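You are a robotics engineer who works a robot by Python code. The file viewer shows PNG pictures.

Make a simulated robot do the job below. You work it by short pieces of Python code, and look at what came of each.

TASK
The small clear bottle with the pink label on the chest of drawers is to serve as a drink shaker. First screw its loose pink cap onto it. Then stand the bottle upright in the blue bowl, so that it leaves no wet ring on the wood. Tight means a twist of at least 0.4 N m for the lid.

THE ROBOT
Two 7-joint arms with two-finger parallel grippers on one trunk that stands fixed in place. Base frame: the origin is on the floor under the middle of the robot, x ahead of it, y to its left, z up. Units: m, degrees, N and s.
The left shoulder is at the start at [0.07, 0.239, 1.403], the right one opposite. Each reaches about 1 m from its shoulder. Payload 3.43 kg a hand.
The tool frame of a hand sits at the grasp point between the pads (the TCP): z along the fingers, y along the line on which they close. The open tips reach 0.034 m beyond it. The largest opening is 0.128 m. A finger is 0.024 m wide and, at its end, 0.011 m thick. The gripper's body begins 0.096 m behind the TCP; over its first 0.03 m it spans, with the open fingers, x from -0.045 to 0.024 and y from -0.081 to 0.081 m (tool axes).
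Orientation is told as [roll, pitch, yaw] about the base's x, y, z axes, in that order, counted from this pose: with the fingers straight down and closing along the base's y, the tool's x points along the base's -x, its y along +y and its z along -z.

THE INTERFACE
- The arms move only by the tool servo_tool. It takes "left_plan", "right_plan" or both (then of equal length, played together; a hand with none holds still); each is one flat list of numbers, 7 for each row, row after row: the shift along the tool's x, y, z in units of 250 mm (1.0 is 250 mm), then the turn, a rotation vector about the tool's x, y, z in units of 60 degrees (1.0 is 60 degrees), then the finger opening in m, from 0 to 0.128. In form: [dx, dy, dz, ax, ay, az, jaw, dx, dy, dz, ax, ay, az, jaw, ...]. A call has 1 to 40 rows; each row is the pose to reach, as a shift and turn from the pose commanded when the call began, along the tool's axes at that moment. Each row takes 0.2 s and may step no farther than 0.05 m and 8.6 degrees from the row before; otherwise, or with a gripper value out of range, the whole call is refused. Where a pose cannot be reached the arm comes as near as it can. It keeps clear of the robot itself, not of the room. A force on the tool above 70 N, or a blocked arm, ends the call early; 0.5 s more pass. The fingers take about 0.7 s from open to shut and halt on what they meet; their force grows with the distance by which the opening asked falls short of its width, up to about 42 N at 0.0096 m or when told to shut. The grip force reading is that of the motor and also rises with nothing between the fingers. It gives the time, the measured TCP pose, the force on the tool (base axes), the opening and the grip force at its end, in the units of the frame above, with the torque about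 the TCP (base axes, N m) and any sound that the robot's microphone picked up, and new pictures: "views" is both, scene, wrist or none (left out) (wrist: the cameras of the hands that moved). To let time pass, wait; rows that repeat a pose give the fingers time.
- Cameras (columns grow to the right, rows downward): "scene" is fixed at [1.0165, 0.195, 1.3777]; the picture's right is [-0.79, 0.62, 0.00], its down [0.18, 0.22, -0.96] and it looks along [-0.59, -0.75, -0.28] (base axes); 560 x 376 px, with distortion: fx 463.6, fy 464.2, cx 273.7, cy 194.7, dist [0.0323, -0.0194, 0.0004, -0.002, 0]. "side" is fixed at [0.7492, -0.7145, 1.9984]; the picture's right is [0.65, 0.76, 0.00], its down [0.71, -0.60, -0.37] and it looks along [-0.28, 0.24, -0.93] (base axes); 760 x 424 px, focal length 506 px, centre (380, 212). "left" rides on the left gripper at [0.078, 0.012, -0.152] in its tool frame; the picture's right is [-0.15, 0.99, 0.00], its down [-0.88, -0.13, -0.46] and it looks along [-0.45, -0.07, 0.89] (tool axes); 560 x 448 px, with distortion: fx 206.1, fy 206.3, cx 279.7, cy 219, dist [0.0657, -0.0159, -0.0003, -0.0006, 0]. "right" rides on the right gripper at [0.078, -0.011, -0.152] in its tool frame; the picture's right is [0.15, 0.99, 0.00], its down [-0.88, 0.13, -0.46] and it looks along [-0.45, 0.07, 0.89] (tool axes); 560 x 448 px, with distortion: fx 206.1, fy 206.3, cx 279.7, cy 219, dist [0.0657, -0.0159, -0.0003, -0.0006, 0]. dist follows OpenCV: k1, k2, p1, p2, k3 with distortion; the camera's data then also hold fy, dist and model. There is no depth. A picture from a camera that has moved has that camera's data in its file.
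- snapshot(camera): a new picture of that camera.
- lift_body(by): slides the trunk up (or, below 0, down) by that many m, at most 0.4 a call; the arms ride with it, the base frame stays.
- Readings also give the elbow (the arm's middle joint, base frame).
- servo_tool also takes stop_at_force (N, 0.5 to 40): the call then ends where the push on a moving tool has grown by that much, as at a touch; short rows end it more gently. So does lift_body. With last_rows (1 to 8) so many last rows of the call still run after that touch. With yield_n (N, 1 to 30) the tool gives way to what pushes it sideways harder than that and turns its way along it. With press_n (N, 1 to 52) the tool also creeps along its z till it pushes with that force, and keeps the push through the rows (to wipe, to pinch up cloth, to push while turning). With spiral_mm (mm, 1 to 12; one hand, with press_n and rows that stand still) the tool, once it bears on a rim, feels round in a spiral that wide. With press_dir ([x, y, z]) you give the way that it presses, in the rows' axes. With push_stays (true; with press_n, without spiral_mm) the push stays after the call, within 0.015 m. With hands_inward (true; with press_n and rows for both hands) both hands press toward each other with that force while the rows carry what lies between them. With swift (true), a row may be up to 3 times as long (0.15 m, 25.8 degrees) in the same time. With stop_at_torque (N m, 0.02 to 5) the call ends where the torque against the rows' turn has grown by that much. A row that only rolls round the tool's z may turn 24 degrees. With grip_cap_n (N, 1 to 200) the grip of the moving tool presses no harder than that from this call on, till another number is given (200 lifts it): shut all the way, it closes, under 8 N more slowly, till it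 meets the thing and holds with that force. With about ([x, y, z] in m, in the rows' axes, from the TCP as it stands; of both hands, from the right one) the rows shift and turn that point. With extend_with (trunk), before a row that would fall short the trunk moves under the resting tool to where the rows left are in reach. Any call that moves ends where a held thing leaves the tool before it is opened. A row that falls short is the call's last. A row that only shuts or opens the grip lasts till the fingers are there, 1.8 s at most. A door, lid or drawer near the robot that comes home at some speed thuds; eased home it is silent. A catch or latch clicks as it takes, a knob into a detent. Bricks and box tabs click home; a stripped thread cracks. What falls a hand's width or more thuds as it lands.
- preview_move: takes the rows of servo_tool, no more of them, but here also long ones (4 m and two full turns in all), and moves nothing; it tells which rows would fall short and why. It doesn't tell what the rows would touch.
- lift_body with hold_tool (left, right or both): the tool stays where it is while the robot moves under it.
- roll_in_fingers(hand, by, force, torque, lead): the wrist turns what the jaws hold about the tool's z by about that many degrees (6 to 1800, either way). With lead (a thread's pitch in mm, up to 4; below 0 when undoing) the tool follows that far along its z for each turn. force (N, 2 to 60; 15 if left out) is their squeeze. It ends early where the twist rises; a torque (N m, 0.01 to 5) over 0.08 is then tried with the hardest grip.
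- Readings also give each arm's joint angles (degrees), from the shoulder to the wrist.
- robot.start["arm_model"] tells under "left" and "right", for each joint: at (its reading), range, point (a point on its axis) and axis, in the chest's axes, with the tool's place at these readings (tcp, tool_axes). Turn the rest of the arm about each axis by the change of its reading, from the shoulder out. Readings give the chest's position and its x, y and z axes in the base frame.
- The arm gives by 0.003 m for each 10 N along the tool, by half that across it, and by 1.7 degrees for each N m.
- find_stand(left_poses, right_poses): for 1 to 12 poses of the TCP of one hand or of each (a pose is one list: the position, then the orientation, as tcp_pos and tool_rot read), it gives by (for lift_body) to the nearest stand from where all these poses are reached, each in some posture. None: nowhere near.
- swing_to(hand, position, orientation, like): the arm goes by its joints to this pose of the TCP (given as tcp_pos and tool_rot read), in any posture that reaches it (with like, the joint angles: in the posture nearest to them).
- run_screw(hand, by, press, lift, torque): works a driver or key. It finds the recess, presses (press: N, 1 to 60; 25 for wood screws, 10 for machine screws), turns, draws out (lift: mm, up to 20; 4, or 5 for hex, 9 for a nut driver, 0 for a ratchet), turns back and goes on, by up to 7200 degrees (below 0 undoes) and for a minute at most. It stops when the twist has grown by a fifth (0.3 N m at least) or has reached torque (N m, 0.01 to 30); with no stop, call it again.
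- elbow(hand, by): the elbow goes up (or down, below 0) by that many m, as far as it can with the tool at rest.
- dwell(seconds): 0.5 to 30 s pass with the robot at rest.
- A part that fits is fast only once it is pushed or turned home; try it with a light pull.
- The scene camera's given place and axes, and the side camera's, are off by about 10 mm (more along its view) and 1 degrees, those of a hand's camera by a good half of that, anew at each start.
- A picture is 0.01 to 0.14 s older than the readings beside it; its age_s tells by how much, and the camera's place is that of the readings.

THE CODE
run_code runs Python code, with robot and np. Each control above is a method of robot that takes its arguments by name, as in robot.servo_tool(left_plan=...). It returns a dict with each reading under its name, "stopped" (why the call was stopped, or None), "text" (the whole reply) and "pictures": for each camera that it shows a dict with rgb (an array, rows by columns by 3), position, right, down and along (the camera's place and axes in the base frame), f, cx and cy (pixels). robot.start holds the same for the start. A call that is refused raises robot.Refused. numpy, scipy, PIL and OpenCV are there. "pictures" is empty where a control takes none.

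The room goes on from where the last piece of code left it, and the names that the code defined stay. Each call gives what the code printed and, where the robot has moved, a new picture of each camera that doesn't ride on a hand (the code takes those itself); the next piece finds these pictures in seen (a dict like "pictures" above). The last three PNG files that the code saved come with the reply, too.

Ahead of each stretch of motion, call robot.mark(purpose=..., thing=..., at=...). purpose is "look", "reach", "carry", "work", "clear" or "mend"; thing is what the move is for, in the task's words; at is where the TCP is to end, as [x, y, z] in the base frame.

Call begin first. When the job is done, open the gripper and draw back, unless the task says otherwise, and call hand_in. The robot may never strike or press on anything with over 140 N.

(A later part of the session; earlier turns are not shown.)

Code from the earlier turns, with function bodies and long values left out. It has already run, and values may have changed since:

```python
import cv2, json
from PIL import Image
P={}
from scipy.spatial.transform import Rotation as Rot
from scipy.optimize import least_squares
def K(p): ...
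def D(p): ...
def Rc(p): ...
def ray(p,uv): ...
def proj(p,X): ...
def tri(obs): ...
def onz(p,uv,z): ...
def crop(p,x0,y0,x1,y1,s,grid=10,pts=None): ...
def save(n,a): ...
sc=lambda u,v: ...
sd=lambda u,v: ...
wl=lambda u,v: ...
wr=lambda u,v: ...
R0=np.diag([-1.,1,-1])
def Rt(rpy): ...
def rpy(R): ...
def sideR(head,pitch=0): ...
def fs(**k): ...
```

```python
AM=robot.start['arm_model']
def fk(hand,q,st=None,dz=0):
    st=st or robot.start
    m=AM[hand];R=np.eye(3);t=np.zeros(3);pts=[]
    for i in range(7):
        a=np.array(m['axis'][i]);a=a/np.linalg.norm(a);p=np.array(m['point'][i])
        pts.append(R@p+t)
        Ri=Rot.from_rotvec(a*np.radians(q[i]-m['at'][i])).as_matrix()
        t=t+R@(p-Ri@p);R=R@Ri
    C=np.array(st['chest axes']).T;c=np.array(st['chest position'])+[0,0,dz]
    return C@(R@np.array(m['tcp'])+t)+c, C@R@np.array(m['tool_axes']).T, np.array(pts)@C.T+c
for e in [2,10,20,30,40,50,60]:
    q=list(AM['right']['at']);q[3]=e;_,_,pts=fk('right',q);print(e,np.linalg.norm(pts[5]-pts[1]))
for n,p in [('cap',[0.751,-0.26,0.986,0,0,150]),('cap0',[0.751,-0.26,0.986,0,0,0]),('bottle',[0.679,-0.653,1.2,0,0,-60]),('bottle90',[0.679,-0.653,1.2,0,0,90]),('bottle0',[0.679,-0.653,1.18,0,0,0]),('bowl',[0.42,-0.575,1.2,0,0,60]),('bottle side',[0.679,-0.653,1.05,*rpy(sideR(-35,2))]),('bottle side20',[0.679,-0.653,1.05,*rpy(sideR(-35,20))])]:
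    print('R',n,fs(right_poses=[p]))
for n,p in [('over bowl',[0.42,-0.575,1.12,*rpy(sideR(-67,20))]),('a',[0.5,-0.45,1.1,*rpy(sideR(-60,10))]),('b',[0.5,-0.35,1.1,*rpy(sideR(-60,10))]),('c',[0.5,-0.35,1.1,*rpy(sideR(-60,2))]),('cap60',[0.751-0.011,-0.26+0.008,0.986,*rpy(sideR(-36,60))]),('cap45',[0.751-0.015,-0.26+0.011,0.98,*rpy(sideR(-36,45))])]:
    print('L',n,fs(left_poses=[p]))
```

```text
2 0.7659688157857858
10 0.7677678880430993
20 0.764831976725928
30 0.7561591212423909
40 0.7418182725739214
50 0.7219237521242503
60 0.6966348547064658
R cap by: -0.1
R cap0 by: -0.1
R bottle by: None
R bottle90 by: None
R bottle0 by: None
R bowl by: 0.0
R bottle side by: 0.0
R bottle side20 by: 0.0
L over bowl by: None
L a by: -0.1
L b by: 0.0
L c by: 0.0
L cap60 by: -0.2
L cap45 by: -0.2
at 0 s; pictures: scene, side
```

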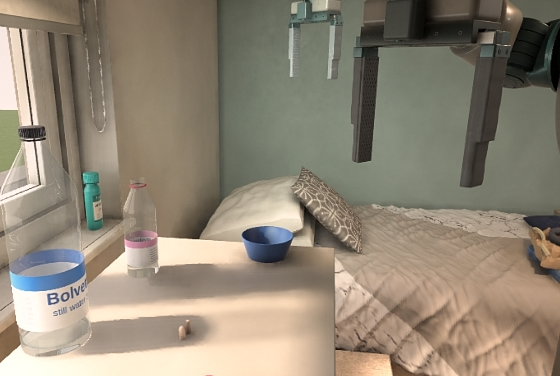

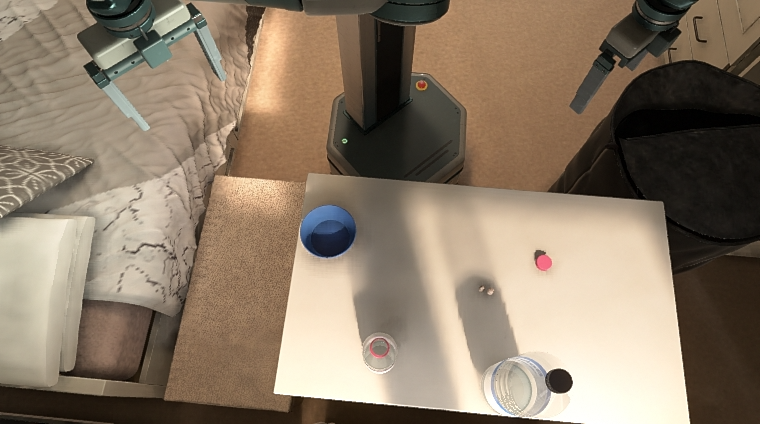

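```python
S=robot.start
def pose(hand,st=None):
    st=st or S
    return np.array(st[hand+'_tcp_pos']),Rt(st[hand+'_tool_rot'])
def row(base,p,R,jaw):
    p0,Rb=base
    return [*(Rb.T@(np.array(p)-p0)/0.25),*(Rot.from_matrix(Rb.T@R).as_rotvec(degrees=True)/60),jaw]
def flat(rows): return [float(x) for r in rows for x in r]
def pv(hand,wps):
    b=pose(hand)
    try: return robot.preview_move(**{hand+'_plan':flat([row(b,p,R,0.1) for p,R in wps])})['text']
    except Exception as e: return repr(e)
Y=lambda a:Rt([0,0,a])
print(pv('right',[([0.679,-0.653,1.25],Y(60)),([0.679,-0.653,1.18],Y(60))]))
print(pv('right',[([0.679,-0.653,1.25],Y(60)),([0.679,-0.653,1.18],Y(60)),([0.69,-0.66,1.18],Y(60)),([0.70,-0.667,1.18],Y(60)),([0.72,-0.68,1.18],Y(60))]))
print(pv('right',[([0.6,-0.45,1.2],Y(60)),([0.751,-0.3,1.05],Y(60)),([0.751,-0.3,0.986],Y(60))]))
print(pv('left',[([0.5,-0.3,1.12],sideR(-60,10)),([0.47,-0.45,1.12],sideR(-62,10)),([0.42,-0.575,1.12],sideR(-67,10))]))
```

```text
every row is in reach
right hand would fall short: row 5 (row 5: the arm is stretched; short by 0.015 m and 0.0 degrees; no clear posture reaches the last pose from here; it does with the tool turned by [-15.0, -26.0, 0.0] degrees about the base axes; with extend_with the robot looks for a place from which the rows are in reach)
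right hand would fall short: row 2, 3 (row 2: the arm would meet the other arm; short by 0.007 m and 0.0 degrees; another posture of the arm reaches the last pose; with extend_with the robot looks for a place from which the rows are in reach)
left hand would fall short: row 3 (row 3: the arm would meet the robot's body; short by 0.101 m and 4.0 degrees; no clear posture reaches the last pose from here; with extend_with the robot looks for a place from which the rows are in reach)
at 0 s; pictures: scene, side
```

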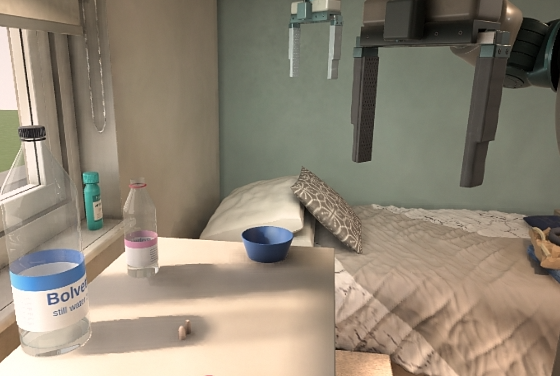

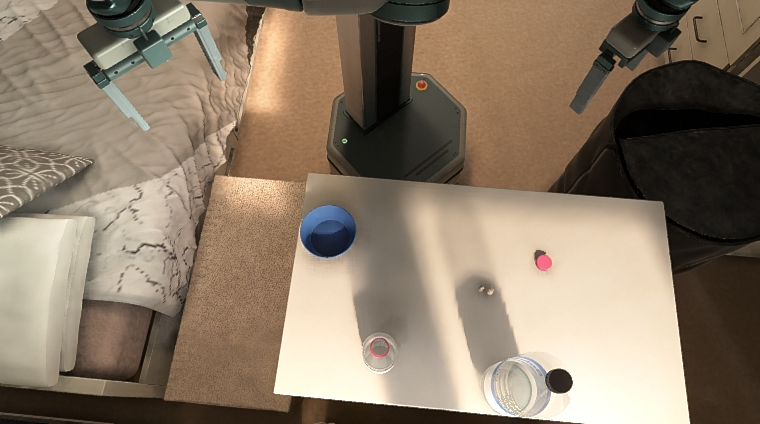

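```python
P0=dict(P); S0=robot.start
def tool2w(hand,x,st=None):
    p,R=pose(hand,st); return p+np.array(x)@R.T
def fing(w):
    pts=[]
    for s in(-1,1):
        for x in(-.012,.012):
            for y in (w/2,w/2+.011):
                pts.append([x,s*y,.034])
    return np.array(pts)
for h in ['right','left']:
    print(h,np.round(proj(P[h],tool2w(h,fing(.128))),1).tolist())
fp=np.vstack([tool2w(h,fing(.128)) for h in ['right','left']])
save('a.png',np.hstack([crop(P['scene'],280,10,350,90,8,pts=proj(P['scene'],fp)),crop(P['scene'],340,120,500,200,8,pts=proj(P['scene'],fp))]))
save('b.png',np.hstack([crop(P['side'],110,45,240,140,9,pts=proj(P['side'],fp)),crop(P['side'],555,30,625,125,9,pts=proj(P['side'],fp))]))
X,e=tri([(P['scene'],(135,220)),(P['right'],wr(1218,378))]);n=np.array([.709,-.705,0]);t=np.array([.705,.709,0])
print('sill end',X,e,X@n,X@t)
print('bottle',np.array([.679,-.653,0])@n,np.array([.679,-.653,0])@t)
for nm,uv in [('recess edge',(115,130)),('cord',(100,131)),('blind',(80,35)),('green bottle',(92,175))]:
    o,d=ray(P['scene'],uv)
    for off in (1.10,1.15,1.2):
        Q=o+d*(off-o@n)/(d@n);print(nm,off,np.round(Q,3),round(Q@t,3))
```

```text
right [[210.6, 206.6], [198.9, 205.0], [210.4, 182.9], [198.0, 181.1], [337.8, 223.6], [348.4, 225.0], [344.7, 201.9], [355.9, 203.4]]
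left [[220.3, 222.9], [209.8, 224.3], [213.4, 201.3], [202.3, 202.8], [346.8, 206.2], [358.4, 204.7], [346.9, 182.7], [359.2, 180.9]]
sill end [ 0.50673035 -1.15030346  0.89022395] [array([-0.1, -0.1]), array([ 0.1, -0.1])] 1.1702357590306238 -0.4583202518260018
bottle 0.9417760000000001 0.01571799999999999
recess edge 1.1 [ 0.615 -0.942  1.206] -0.234
recess edge 1.15 [ 0.576 -1.052  1.189] -0.34
recess edge 1.2 [ 0.537 -1.162  1.172] -0.445
cord 1.1 [ 0.668 -0.888  1.215] -0.159
cord 1.15 [ 0.634 -0.993  1.199] -0.257
cord 1.2 [ 0.601 -1.098  1.183] -0.355
blind 1.1 [ 0.696 -0.86   1.42 ] -0.119
blind 1.15 [ 0.665 -0.962  1.424] -0.213
blind 1.2 [ 0.634 -1.064  1.428] -0.308
green bottle 1.1 [ 0.709 -0.847  1.125] -0.101
green bottle 1.15 [ 0.679 -0.948  1.101] -0.193
green bottle 1.2 [ 0.65  -1.049  1.077] -0.286
at 0 s; pictures: a.png, b.png
```

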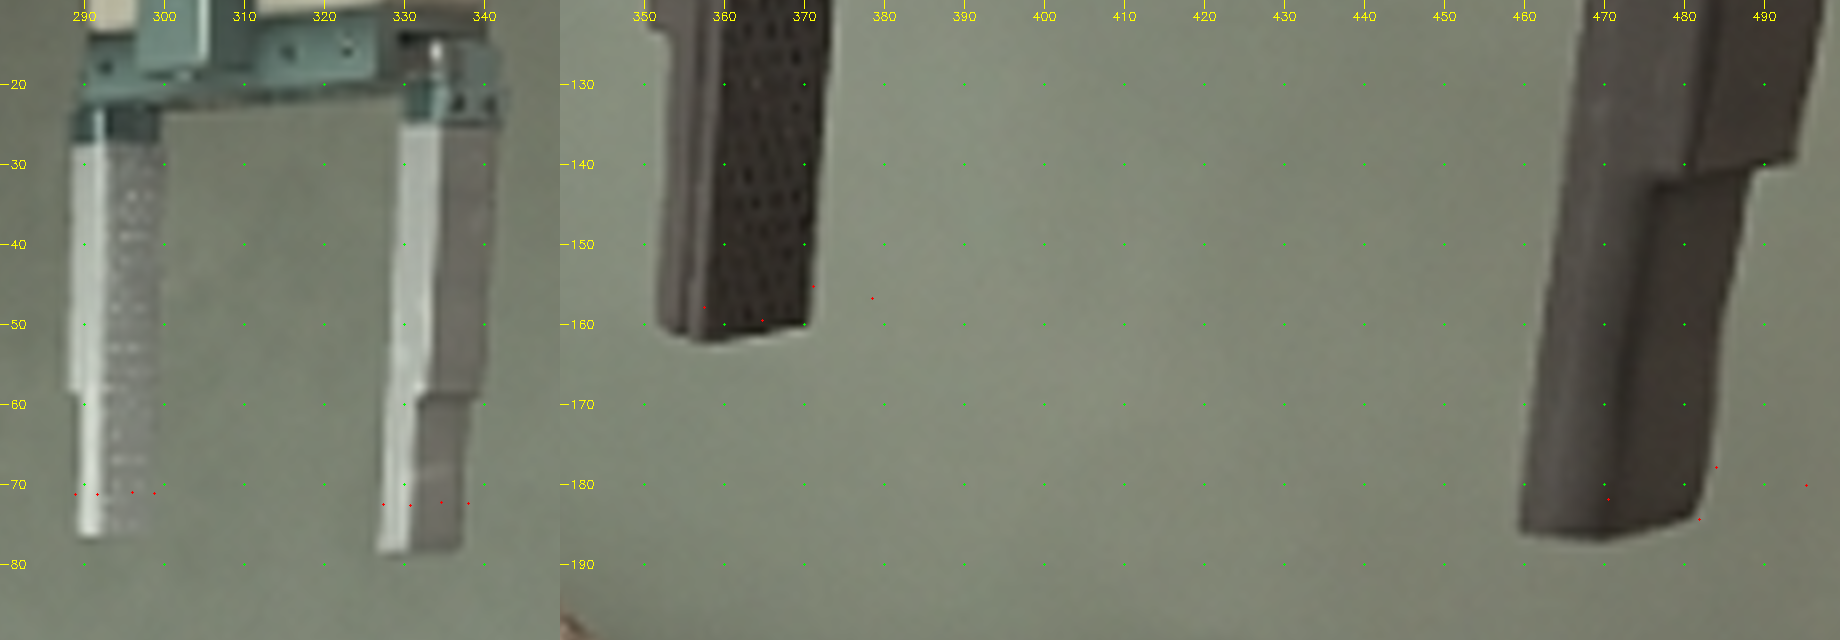

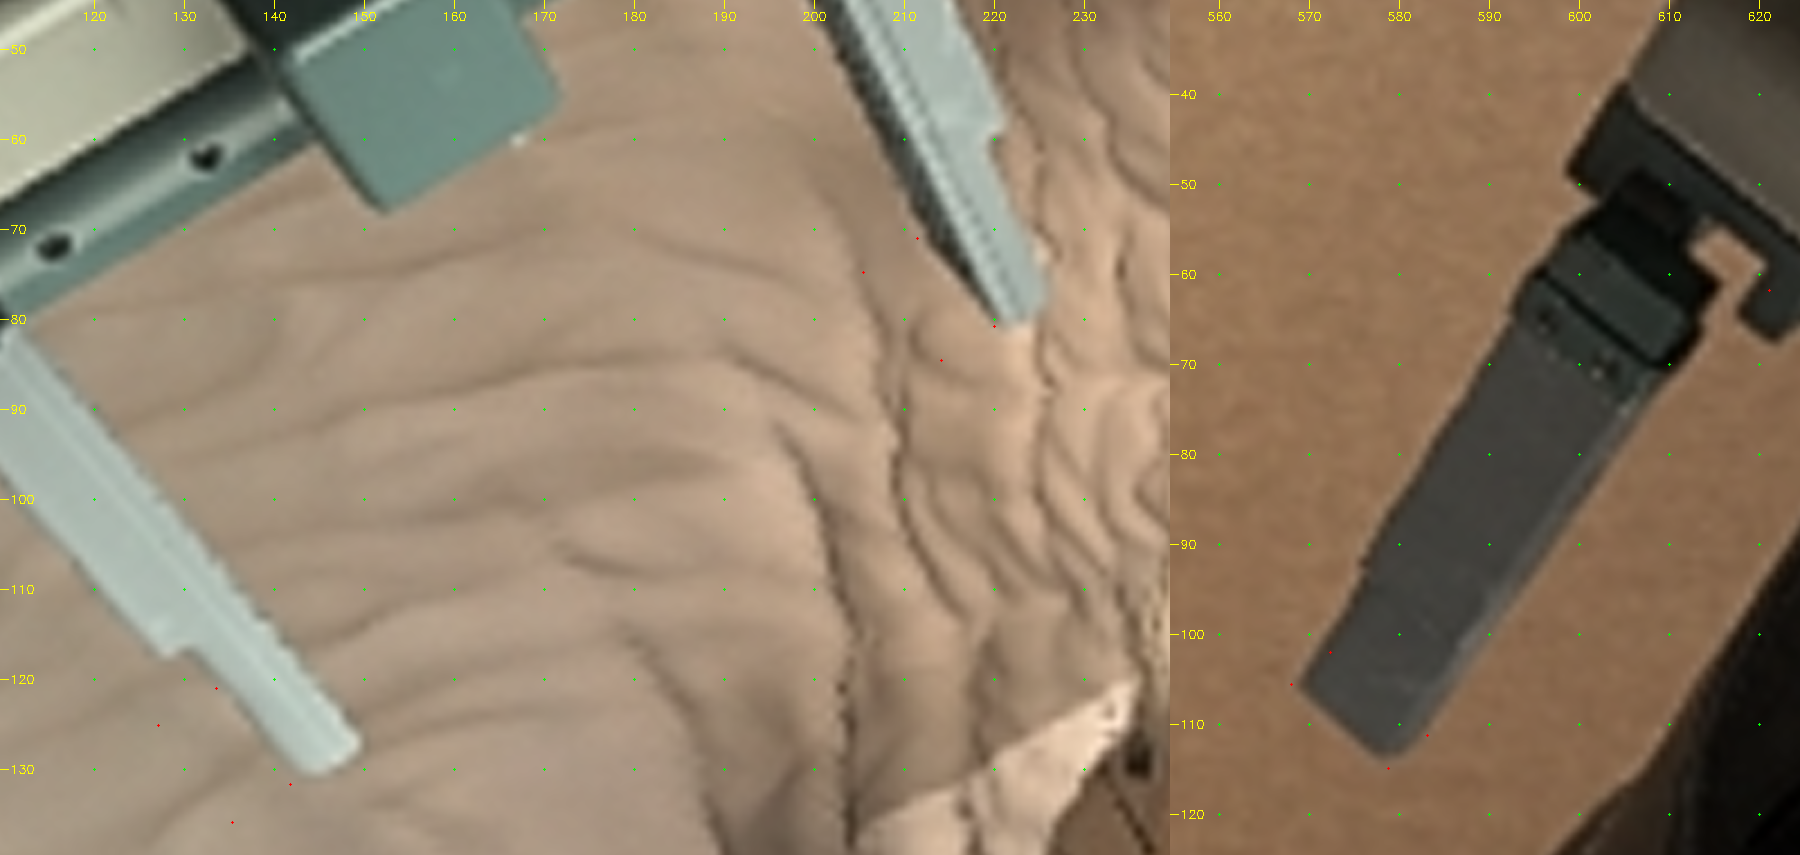

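```python
CAMS=['scene','side','left','right']
def corr(p,c):
    q=dict(p);R=Rc(p);q['position']=np.array(p['position'])+R@c[:3]
    R2=R@Rot.from_rotvec(c[3:]).as_matrix();q['right'],q['down'],q['along']=R2.T;return q
w=0.064;hw=0.0117
KN=[] # cam, pic, X, uv, sigma
def kn(c,h,x,uv,s=0.5,pic=None,st=None): KN.append((c,pic or P0[c],tool2w(h,x,st or S0),np.array(uv),s))
kn('scene','left',[-hw,-w,.034],(358.2,162.2),.7);kn('scene','left',[hw,-w,.034],(370.6,160.0),.7);kn('scene','left',[-hw,w,.034],(459.3,185.8),.7)
kn('scene','right',[-hw,-w,.034],(292.2,76.7));kn('scene','right',[-hw,w,.034],(326.5,78.3))
kn('side','right',[-hw,-w,.034],(149.8,127.3));kn('side','right',[-hw,w,.034],(221.3,81.3));kn('side','right',[hw,w,.034],(212.8,71.5),1);kn('side','left',[-hw,-w,.034],(582.8,110.6),1)
kn('right','right',[-hw,-w,.034],(212.7,207.0),.4);kn('right','right',[hw,-w,.034],(212.7,183.7),.4);kn('right','right',[-hw,w,.034],(340.7,223.3),.4);kn('right','right',[hw,w,.034],(347.0,202.0),.4)
kn('left','left',[-hw,-w,.034],(217.0,220.8),.4);kn('left','left',[hw,-w,.034],(210.2,198.7),.4);kn('left','left',[-hw,w,.034],(350.3,202.3),.4);kn('left','left',[hw,w,.034],(350.5,178.4),.4)
FR={
 'c1':[('scene',P0['scene'],sc(1003,745)),('side',P0['side'],sd(771,434)),('right',P0['right'],(328.6,168.6))],
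 'c2':[('left',P0['left'],(341.6,226.3)),('side',P0['side'],sd(1658,504))],
 'c3':[('right',P0['right'],wr(1371,455)),('side',P0['side'],sd(685,983))],
 'cap':[('left',P0['left'],(222.1,219.7)),('side',P0['side'],(543.9,262.0))],
 'bowl':[('scene',P0['scene'],(266.9,234.7)),('side',P0['side'],(327.8,230.5)),('right',P0['right'],(299.9,224.9))],
 'ring':[('scene',P0['scene'],(137.2,184.9)),('side',P0['side'],(379.3,347.3))],
 'estop':[('side',P0['side'],sd(1054,210)),('right',P0['right'],wr(1820,160))],
 'led':[('side',P0['side'],sd(861,352)),('right',P0['right'],wr(1680,138))],
 'n1':[('side',P0['side'],sd(540,439)),('right',P0['right'],wr(1523,25)),('scene',P0['scene'],sc(1170,1066))],
 'n2':[('side',P0['side'],sd(412,998)),('right',P0['right'],wr(1307,242))],
}
def BA():
    names=list(FR);X0=[tri([(p,uv) for c,p,uv in FR[k]])[0] for k in names]
    def res(x,verb=False):
        C={c:x[6*i:6*i+6] for i,c in enumerate(CAMS)};r=[]
        for c in CAMS:
            k=1 if c in('scene','side') else .55
            r+=list(C[c][:3]/(np.array([.007,.007,.012])*k))+list(C[c][3:]/(np.radians(.7)*k))
        for c,p,X,uv,s in KN:
            e=proj(corr(p,C[c]),X)[0]-uv;r+=list(e/s)
            if verb:print(c,np.round(e,1),end=';')
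        Xs=x[25:].reshape(-1,3)
        for k,X in zip(names,Xs):
            if verb:print('\n',k,np.round(X,4),end=' ')
            for c,p,uv in FR[k]:
                e=proj(corr(p,C[c]),X)[0]-uv;r+=list(e/.5)
                if verb:print(c,np.round(e,1),end=';')
            if k in('c1','c2','c3'):r.append((X[2]-x[24])/.0005)
        return np.array(r)
    o=least_squares(res,np.r_[np.zeros(24),.95,np.ravel(X0)],loss='soft_l1',x_scale=0.01,f_scale=2);res(o.x,True)
    C={c:o.x[6*i:6*i+6] for i,c in enumerate(CAMS)}
    print('\ntable',o.x[24])
    for c in CAMS:print(c,np.round(C[c][:3]*1000,1),np.round(np.degrees(C[c][3:]),2))
    return C,dict(zip(names,o.x[25:].reshape(-1,3))),o.x[24]
C,PT,ZT=BA()
ps=corr(P0['scene'],C['scene'])
for z in [ZT,ZT+.075,ZT+.13,PT['ring'][2]+.01,PT['ring'][2]+.015]: print(round(z,3),proj(ps,[*PT['ring'][:2],z]))
```

```text
scene [-0.3  0.4];scene [0.7 0.3];scene [-0.3 -0.4];scene [-0.5 -0.3];scene [ 0.1 -0.3];side [ 0.2 -0.2];side [-0.3  0.1];side [-0.   0.4];side [1.2 0.1];right [0.1 0. ];right [-0.1  0.2];right [-0.2 -0.2];right [ 0.2 -0.1];left [0.4 0. ];left [-0.2 -0.1];left [-0.1  0.3];left [-0.  -0.2];
 c1 [ 0.2554 -0.5227  0.9471] scene [0.  0.3];side [-0.6 -0.3];right [0.1 0.8];
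 c2 [0.8308 0.0547 0.9471] left [0.1 0.2];side [-0.1 -0. ];
 c3 [ 0.5974 -0.8638  0.9472] right [-0.2 -0.2];side [0.2 0. ];
 cap [ 0.7559 -0.2615  0.957 ] left [-0.1 -0.1];side [0.1 0. ];
 bowl [ 0.4147 -0.5805  0.9995] scene [0.5 0.1];side [-0.   0.1];right [-0.3  0.3];
 ring [ 0.6797 -0.6603  1.1392] scene [ 0. -0.];side [0. 0.];
 estop [-0.0726  0.1904  0.2894] side [-0.1  0.4];right [0.4 0. ];
 led [-0.0789 -0.2034  0.2715] side [ 0.1 -0.1];right [-0.2 -0. ];
 n1 [-0.213  -0.6724  0.374 ] side [ 0.2 -0. ];right [-0.  -0.2];scene [-0.2  0. ];
 n2 [ 0.3183 -1.2032  0.3818] side [ 0. -0.];right [-0.1 -0. ];
table 0.9471261547097025
scene [  8.6   4.8 -10.5] [ 0.64 -0.19 -0.91]
side [ -3.5  -1.  -14.2] [-0.49 -0.1  -0.55]
left [-0.2  1.8  9.8] [-0.13  0.04  0.26]
right [-2.2  0.2  0.5] [ 0.12 -0.06  0.41]
0.947 [[143.10819929 273.722067  ]]
1.022 [[140.91759934 240.16573446]]
1.077 [[139.21944933 214.65758008]]
1.149 [[136.86550082 180.00081874]]
1.154 [[136.69633415 177.54035142]]
at 0 s; pictures: none, as the robot has not moved
```

```python
from scipy.special import comb
def bez(pts):
    pts=np.array(pts,float);n=len(pts)-1
    return lambda s: sum(comb(n,i)*s**i*(1-s)**(n-i)*pts[i] for i in range(n+1))
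def slerp(Ra,Rb):
    v=Rot.from_matrix(Ra.T@Rb).as_rotvec()
    return lambda s: Ra@Rot.from_rotvec(v*s).as_matrix()
def yawpath(Ra,a0,a1):
    v=Rot.from_matrix(Ra@Y(a0).T).as_rotvec()
    return lambda s: Rot.from_rotvec(v*(1-s)).as_matrix()@Y(a0+(a1-a0)*s)
def prof(N,ramp=3):
    v=np.array([min(1,(i+.7)/ramp,(N-i-.3)/ramp) for i in range(N)]);return np.cumsum(v)/v.sum()
def plan(paths,vmax=0.046,wmax=8.3,Nmin=2):
    # paths: hand -> (pos(s), R(s), jaw(s))
    for N in range(Nmin,41):
        ss=np.r_[0,prof(N)];ok=True
        for h,(fp,fR,fj) in paths.items():
            ps=np.array([fp(s) for s in ss]);Rs=Rot.from_matrix([fR(s) for s in ss])
            if np.linalg.norm(np.diff(ps,axis=0),axis=1).max()>vmax or np.degrees((Rs[:-1].inv()*Rs[1:]).magnitude()).max()>wmax: ok=False
        if ok:break
    else: raise Exception('too long')
    return {h+'_plan':flat([row(pose(h),fp(s),fR(s),min(.128,fj(s))) for s in ss[1:]]) for h,(fp,fR,fj) in paths.items()}
lin=lambda a,b:(lambda s:a+(b-a)*s)
HIST=[]
def go(**k):
    global S
    S=robot.servo_tool(**k);print(S['text']);return S
def snap(cams=CAMS):
    d={c:robot.snapshot(camera=c)['pictures'][c] for c in cams};HIST.append((S,d));return d
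pr,Rr=pose('right');pl,Rl=pose('left')
capxy=PT['cap'][:2]
tgt=np.array([*capxy,1.045]);W=np.array([0.47,-0.10,1.12])
pl1=plan({'right':(bez([pr,[0.45,-0.55,1.33],[0.745,-0.28,1.19],tgt]),yawpath(Rr,0,140),lin(.128,.06)),
          'left':(bez([pl,[0.53,-0.02,1.18],W]),slerp(Rl,sideR(-42,10)),lin(.128,.128))})
print(len(pl1['left_plan'])/7)
print(robot.preview_move(**pl1)['text'])
```

```text
23.0
every row is in reach
at 0 s; pictures: scene, side
```

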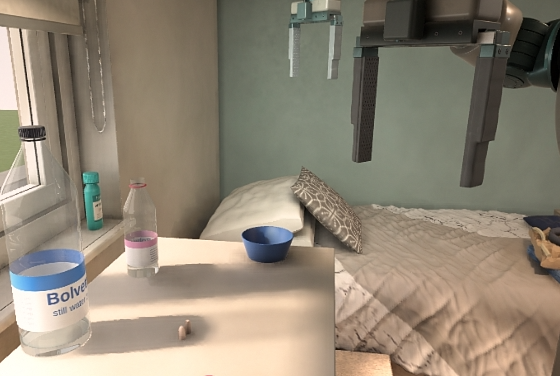

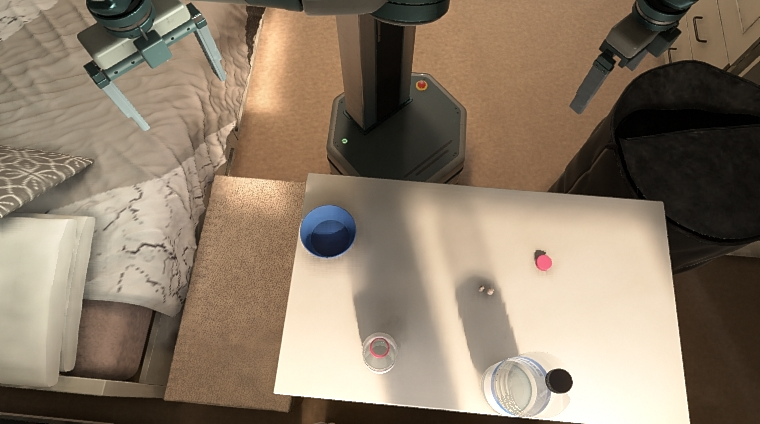

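```python
robot.mark(purpose='reach',thing='pink cap',at=[float(capxy[0]),float(capxy[1]),0.984])
go(**pl1)
P1=snap();S1=S
save('a.png',np.array(Image.fromarray(np.hstack([P1['left']['rgb'],P1['right']['rgb']])).resize((2000,800),Image.LANCZOS)))
save('b.png',crop(P1['right'],215,140,345,240,10))
```

```text
time: 7.1
left_tcp_pos: [0.4682, -0.1009, 1.1218]
left_tool_rot: [-0.2, 79.8, 137.7]
left_force: [0.5, 0.2, -0.4]
left_wrist_torque: [0.02, -0.02, -0.04]
left_gripper_width: 0.1282
left_finger_force: 0.0
left_joint angles: [-7.6, -5.0, -33.4, 132.9, 9.7, -51.0, 163.9]
left_elbow: [0.0399, 0.1855, 0.9747]
right_tcp_pos: [0.7539, -0.2615, 1.0452]
right_tool_rot: [0.2, -0.1, 140.2]
right_force: [-0.3, 0.0, -0.1]
right_wrist_torque: [0.03, 0.0, -0.02]
right_gripper_width: 0.0601
right_finger_force: 0.0
right_joint angles: [99.4, -17.3, 136.9, 61.8, 56.8, 57.8, 9.1]
right_elbow: [0.4818, -0.1319, 1.4495]
left joints allow a turn about the tool's z of: [360.0, -10.0]
right joints allow a turn about the tool's z of: [160.0, -180.0]
trunk travel left (down, up): [-0.883, 0.057]
chest position: [0.0048, -0.0002, 1.4028]
chest axes: [[1.0, 0.0, -0.0034], [0.0, 1.0, 0.0004], [0.0034, -0.0004, 1.0]]
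at 7 s; pictures: scene, side, a.png, b.png
```

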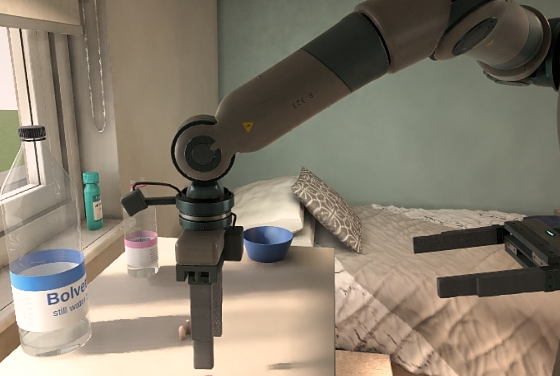

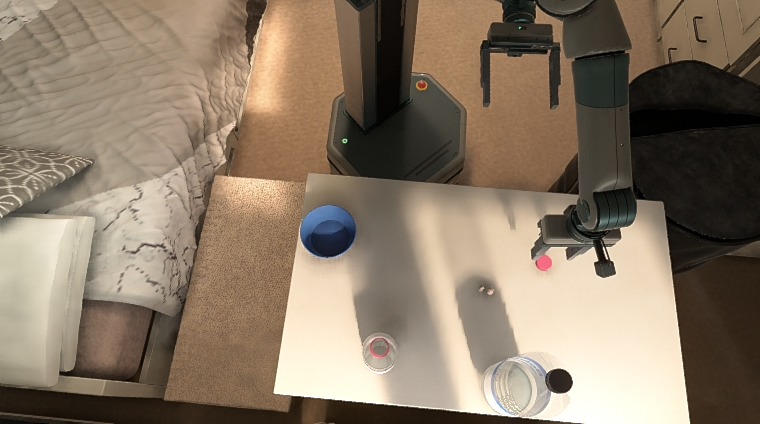

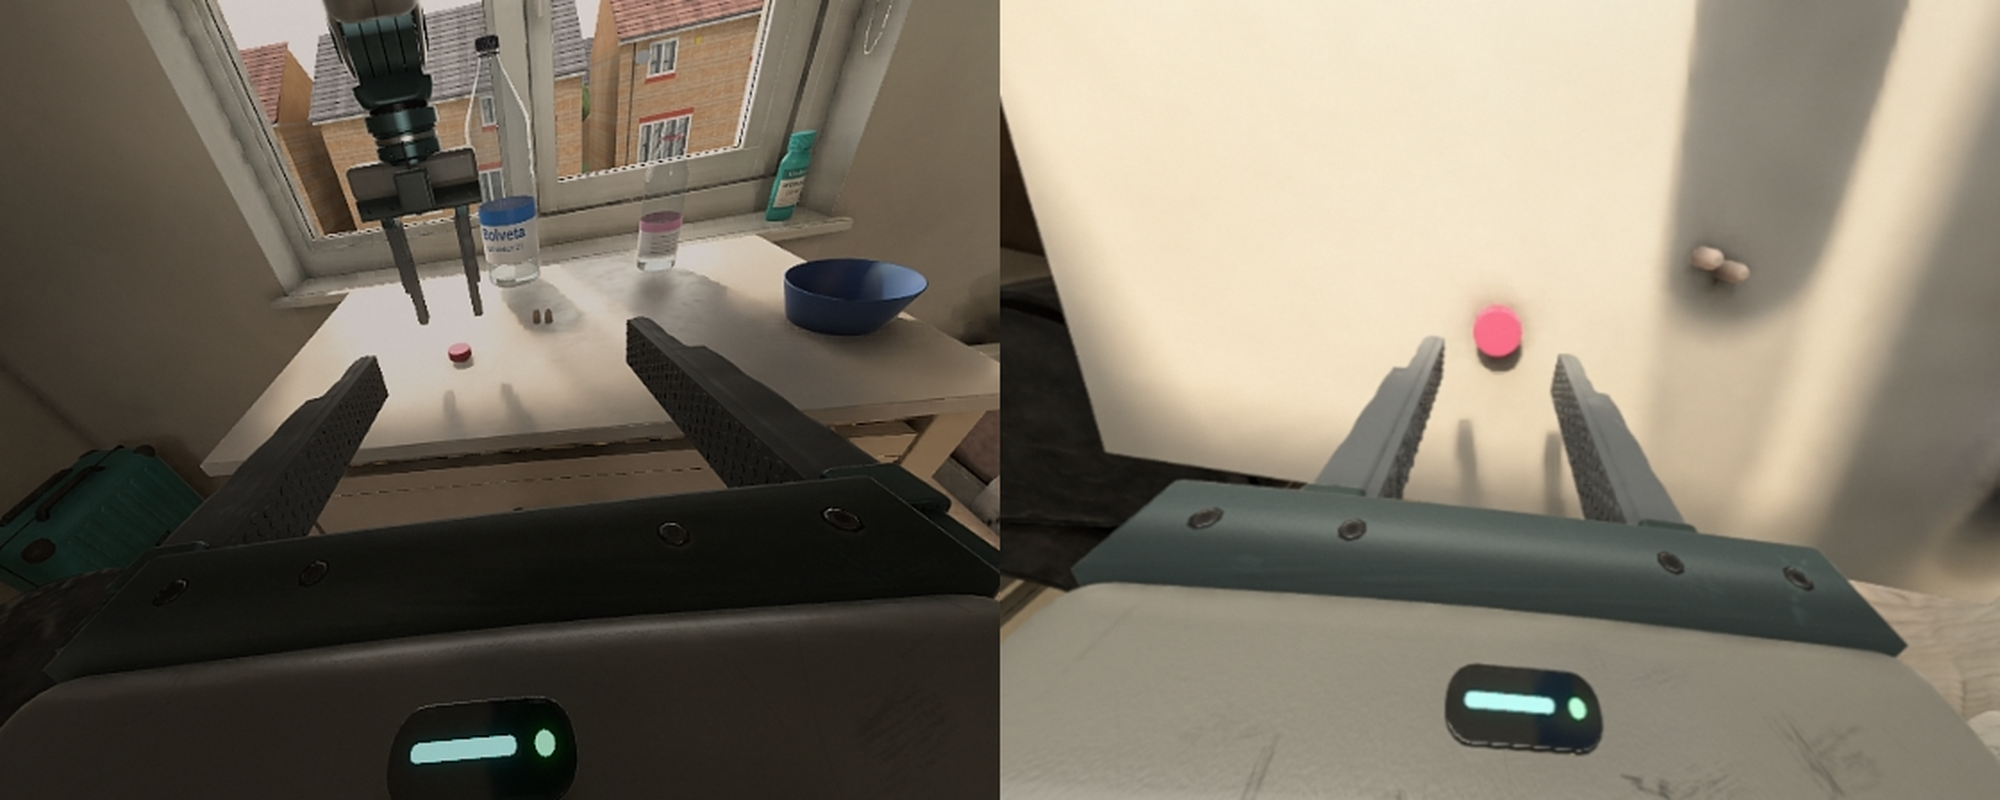

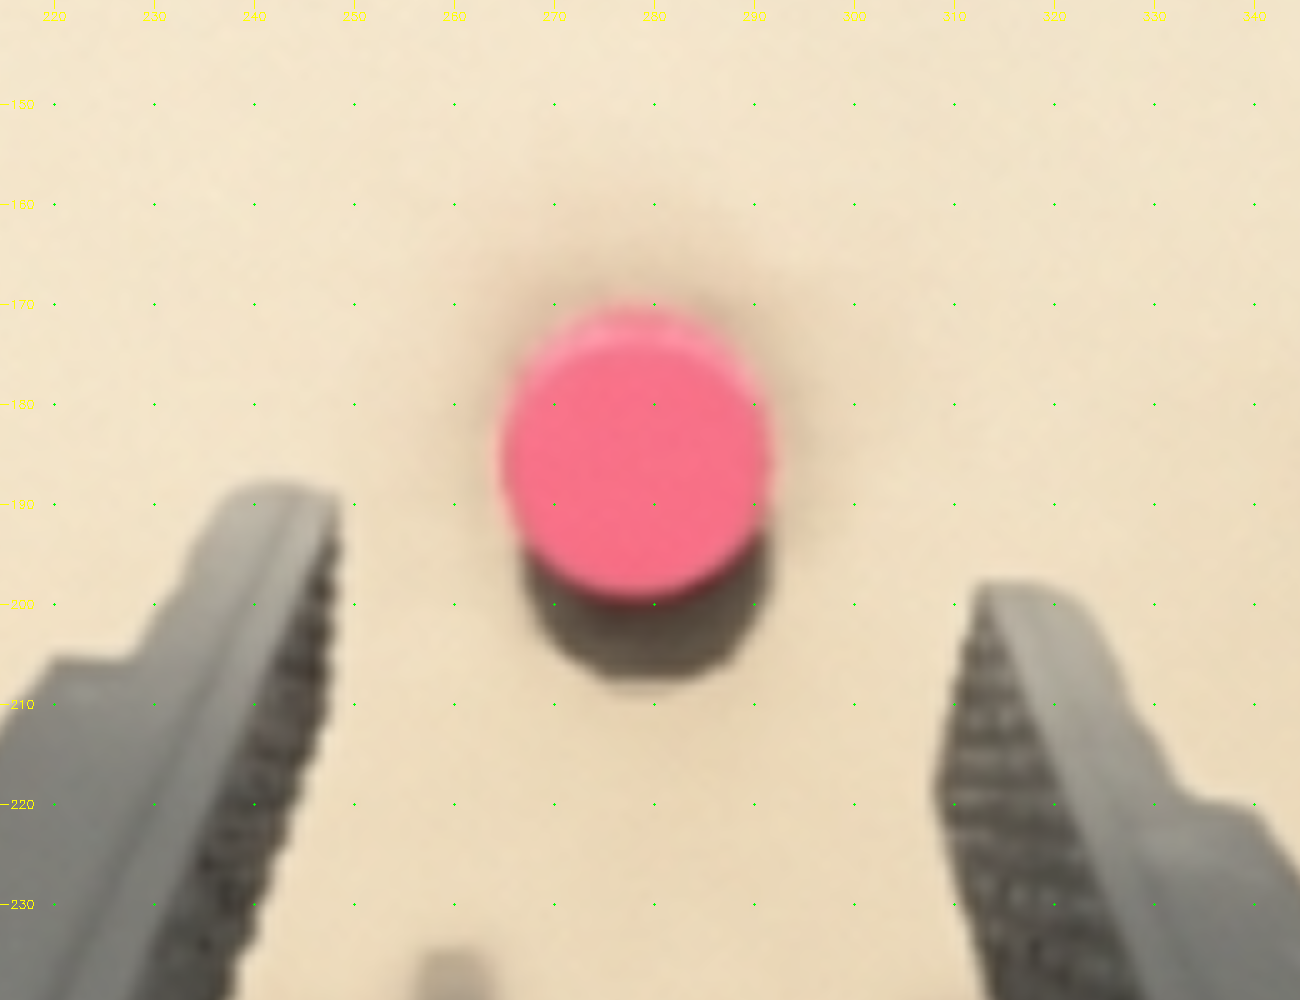

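```python
cp=lambda d,c:corr(d[c],C[c])
def tips(w): return np.array([[x,s*w/2,.034] for s in(-1,1) for x in(-hw,hw)])
fr=tool2w('right',tips(.0601));fl=tool2w('left',tips(.128));allp=np.vstack([fr,fl,list(PT.values())])
for c in CAMS: print(c,np.round(proj(cp(P1,c),np.vstack([fr,fl])),1).tolist())
def cr(d,c,*a,**k): return crop(d[c],*a,pts=proj(cp(d,c),allp).clip(-1e4,1e4),**k)
save('a.png',np.vstack([cr(P1,'left',215,150,335,215,14),np.hstack([cr(P1,'left',100,245,130,275,14),cr(P1,'left',410,120,440,150,14),cr(P1,'left',362,62,392,92,14),cr(P1,'right',45,238,75,268,14)])]))
save('b.png',np.vstack([np.hstack([cr(P1,'scene',170,310,250,376,12),cr(P1,'scene',400,232,470,298,12)]),np.hstack([cr(P1,'side',470,85,570,120,12),cr(P1,'side',525,240,575,275,12)])]))
save('c.png',np.hstack([cr(P1,'right',380,128,425,168,12),cr(P0,'side',470,270,505,310,12),cr(P0,'scene',168,310,203,350,12),cr(P0,'left',150,195,185,235,12)]))
```

```text
scene [[213.1, 365.2], [194.4, 364.7], [220.1, 337.6], [203.2, 337.2], [437.8, 293.9], [436.3, 276.7], [415.0, 253.3], [413.7, 238.8]]
side [[565.1, 248.8], [566.6, 259.8], [536.0, 248.8], [537.3, 259.8], [549.9, 108.7], [553.6, 104.2], [488.5, 106.6], [490.8, 102.1]]
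left [[239.9, 180.9], [240.8, 176.5], [265.5, 176.6], [265.3, 172.3], [217.3, 219.4], [209.9, 197.1], [350.2, 201.2], [350.5, 176.7]]
right [[250.4, 211.5], [252.2, 189.0], [310.0, 218.8], [315.0, 197.2], [244.4, 467.7], [241.5, 500.7], [352.3, 474.5], [360.3, 506.2]]
at 7 s; pictures: a.png, b.png, c.png
```

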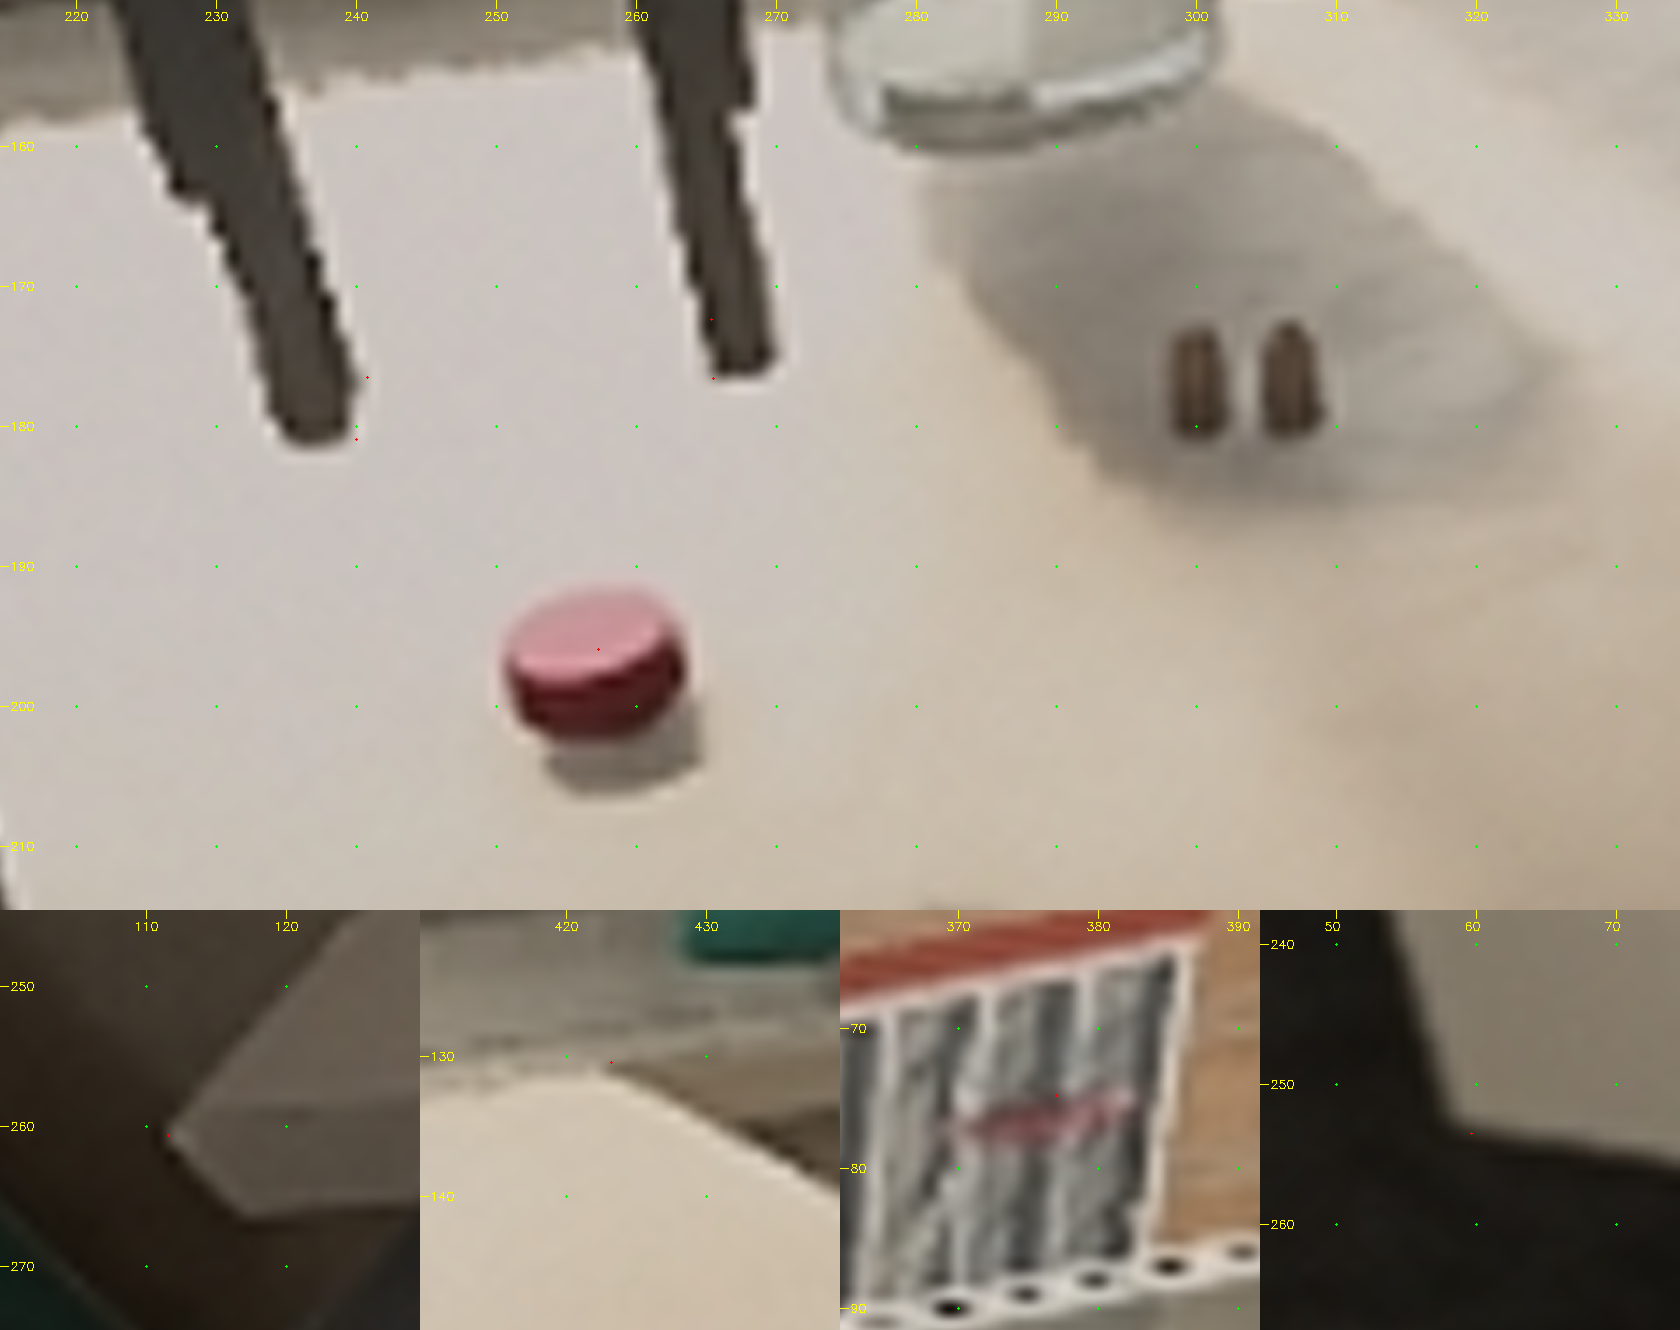

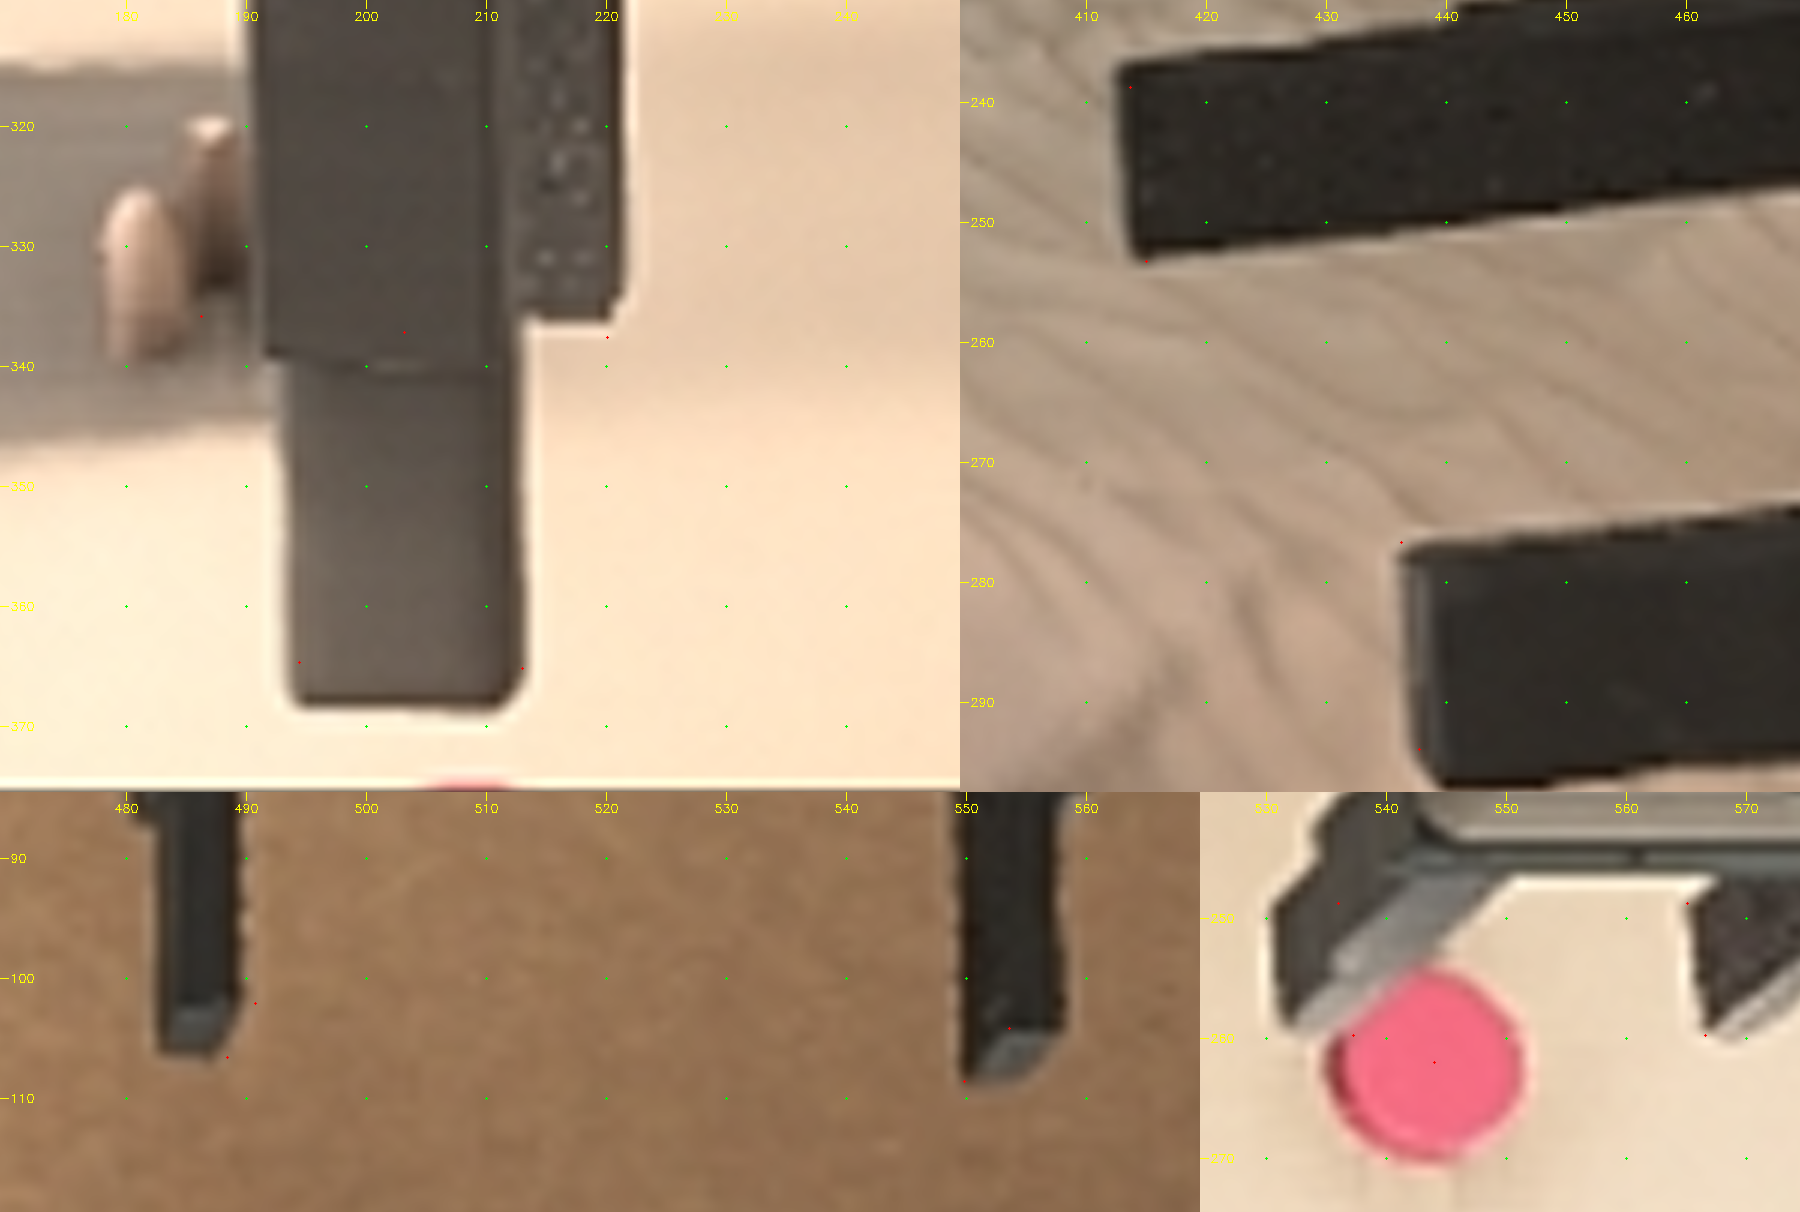

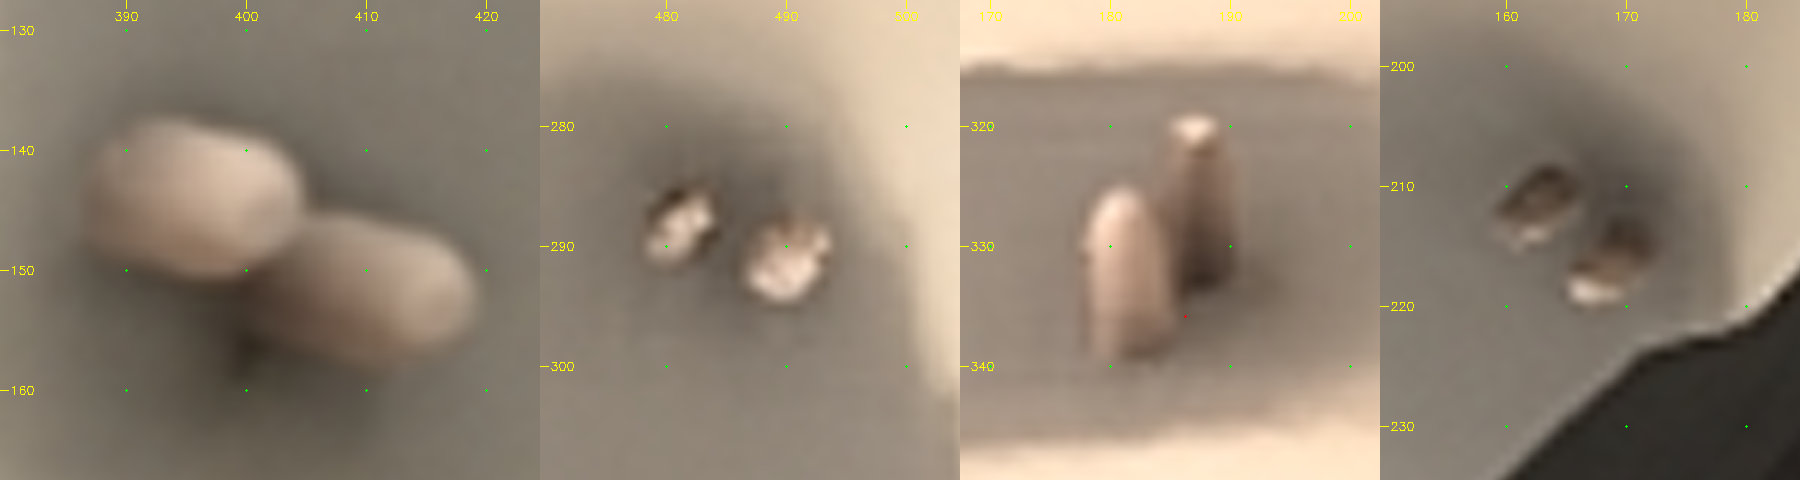

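```python
for h in ['right','left']:
    for st,d in [(S0,P0),(S0,robot.start['pictures']),(S1,P1)]:
        p,R=pose(h,st);q=d[h]
        print(h,np.round(R.T@(q['position']-p),4),np.round(R.T@q['right'],4),np.round(R.T@q['down'],4),np.round(R.T@q['along'],4))
r=robot.snapshot(camera='right');print(r.keys(),r['text'])
```

```text
right [ 0.0783 -0.009  -0.1518] [0.1463 0.9893 0.001 ] [-0.8811  0.1307 -0.4546] [-0.4498  0.0656  0.8906]
right [ 0.0783 -0.009  -0.1518] [0.1463 0.9893 0.001 ] [-0.8811  0.1307 -0.4546] [-0.4498  0.0656  0.8906]
right [ 0.0781 -0.0114 -0.1517] [1.436e-01 9.896e-01 1.000e-04] [-0.8808  0.1278 -0.4558] [-0.451   0.0655  0.8901]
left [ 0.0784  0.0109 -0.1529] [-1.454e-01  9.894e-01  9.000e-04] [-0.8806 -0.129  -0.456 ] [-0.451  -0.0671  0.89  ]
left [ 0.0784  0.0109 -0.1529] [-1.454e-01  9.894e-01  9.000e-04] [-0.8806 -0.129  -0.456 ] [-0.451  -0.0671  0.89  ]
left [ 0.077   0.0108 -0.1535] [-0.1455  0.9894  0.0014] [-0.8808 -0.1289 -0.4554] [-0.4504 -0.0675  0.8902]
dict_keys(['stopped', 'text', 'taken', 'pictures']) taken
at 7 s; pictures: none, as the robot has not moved
```

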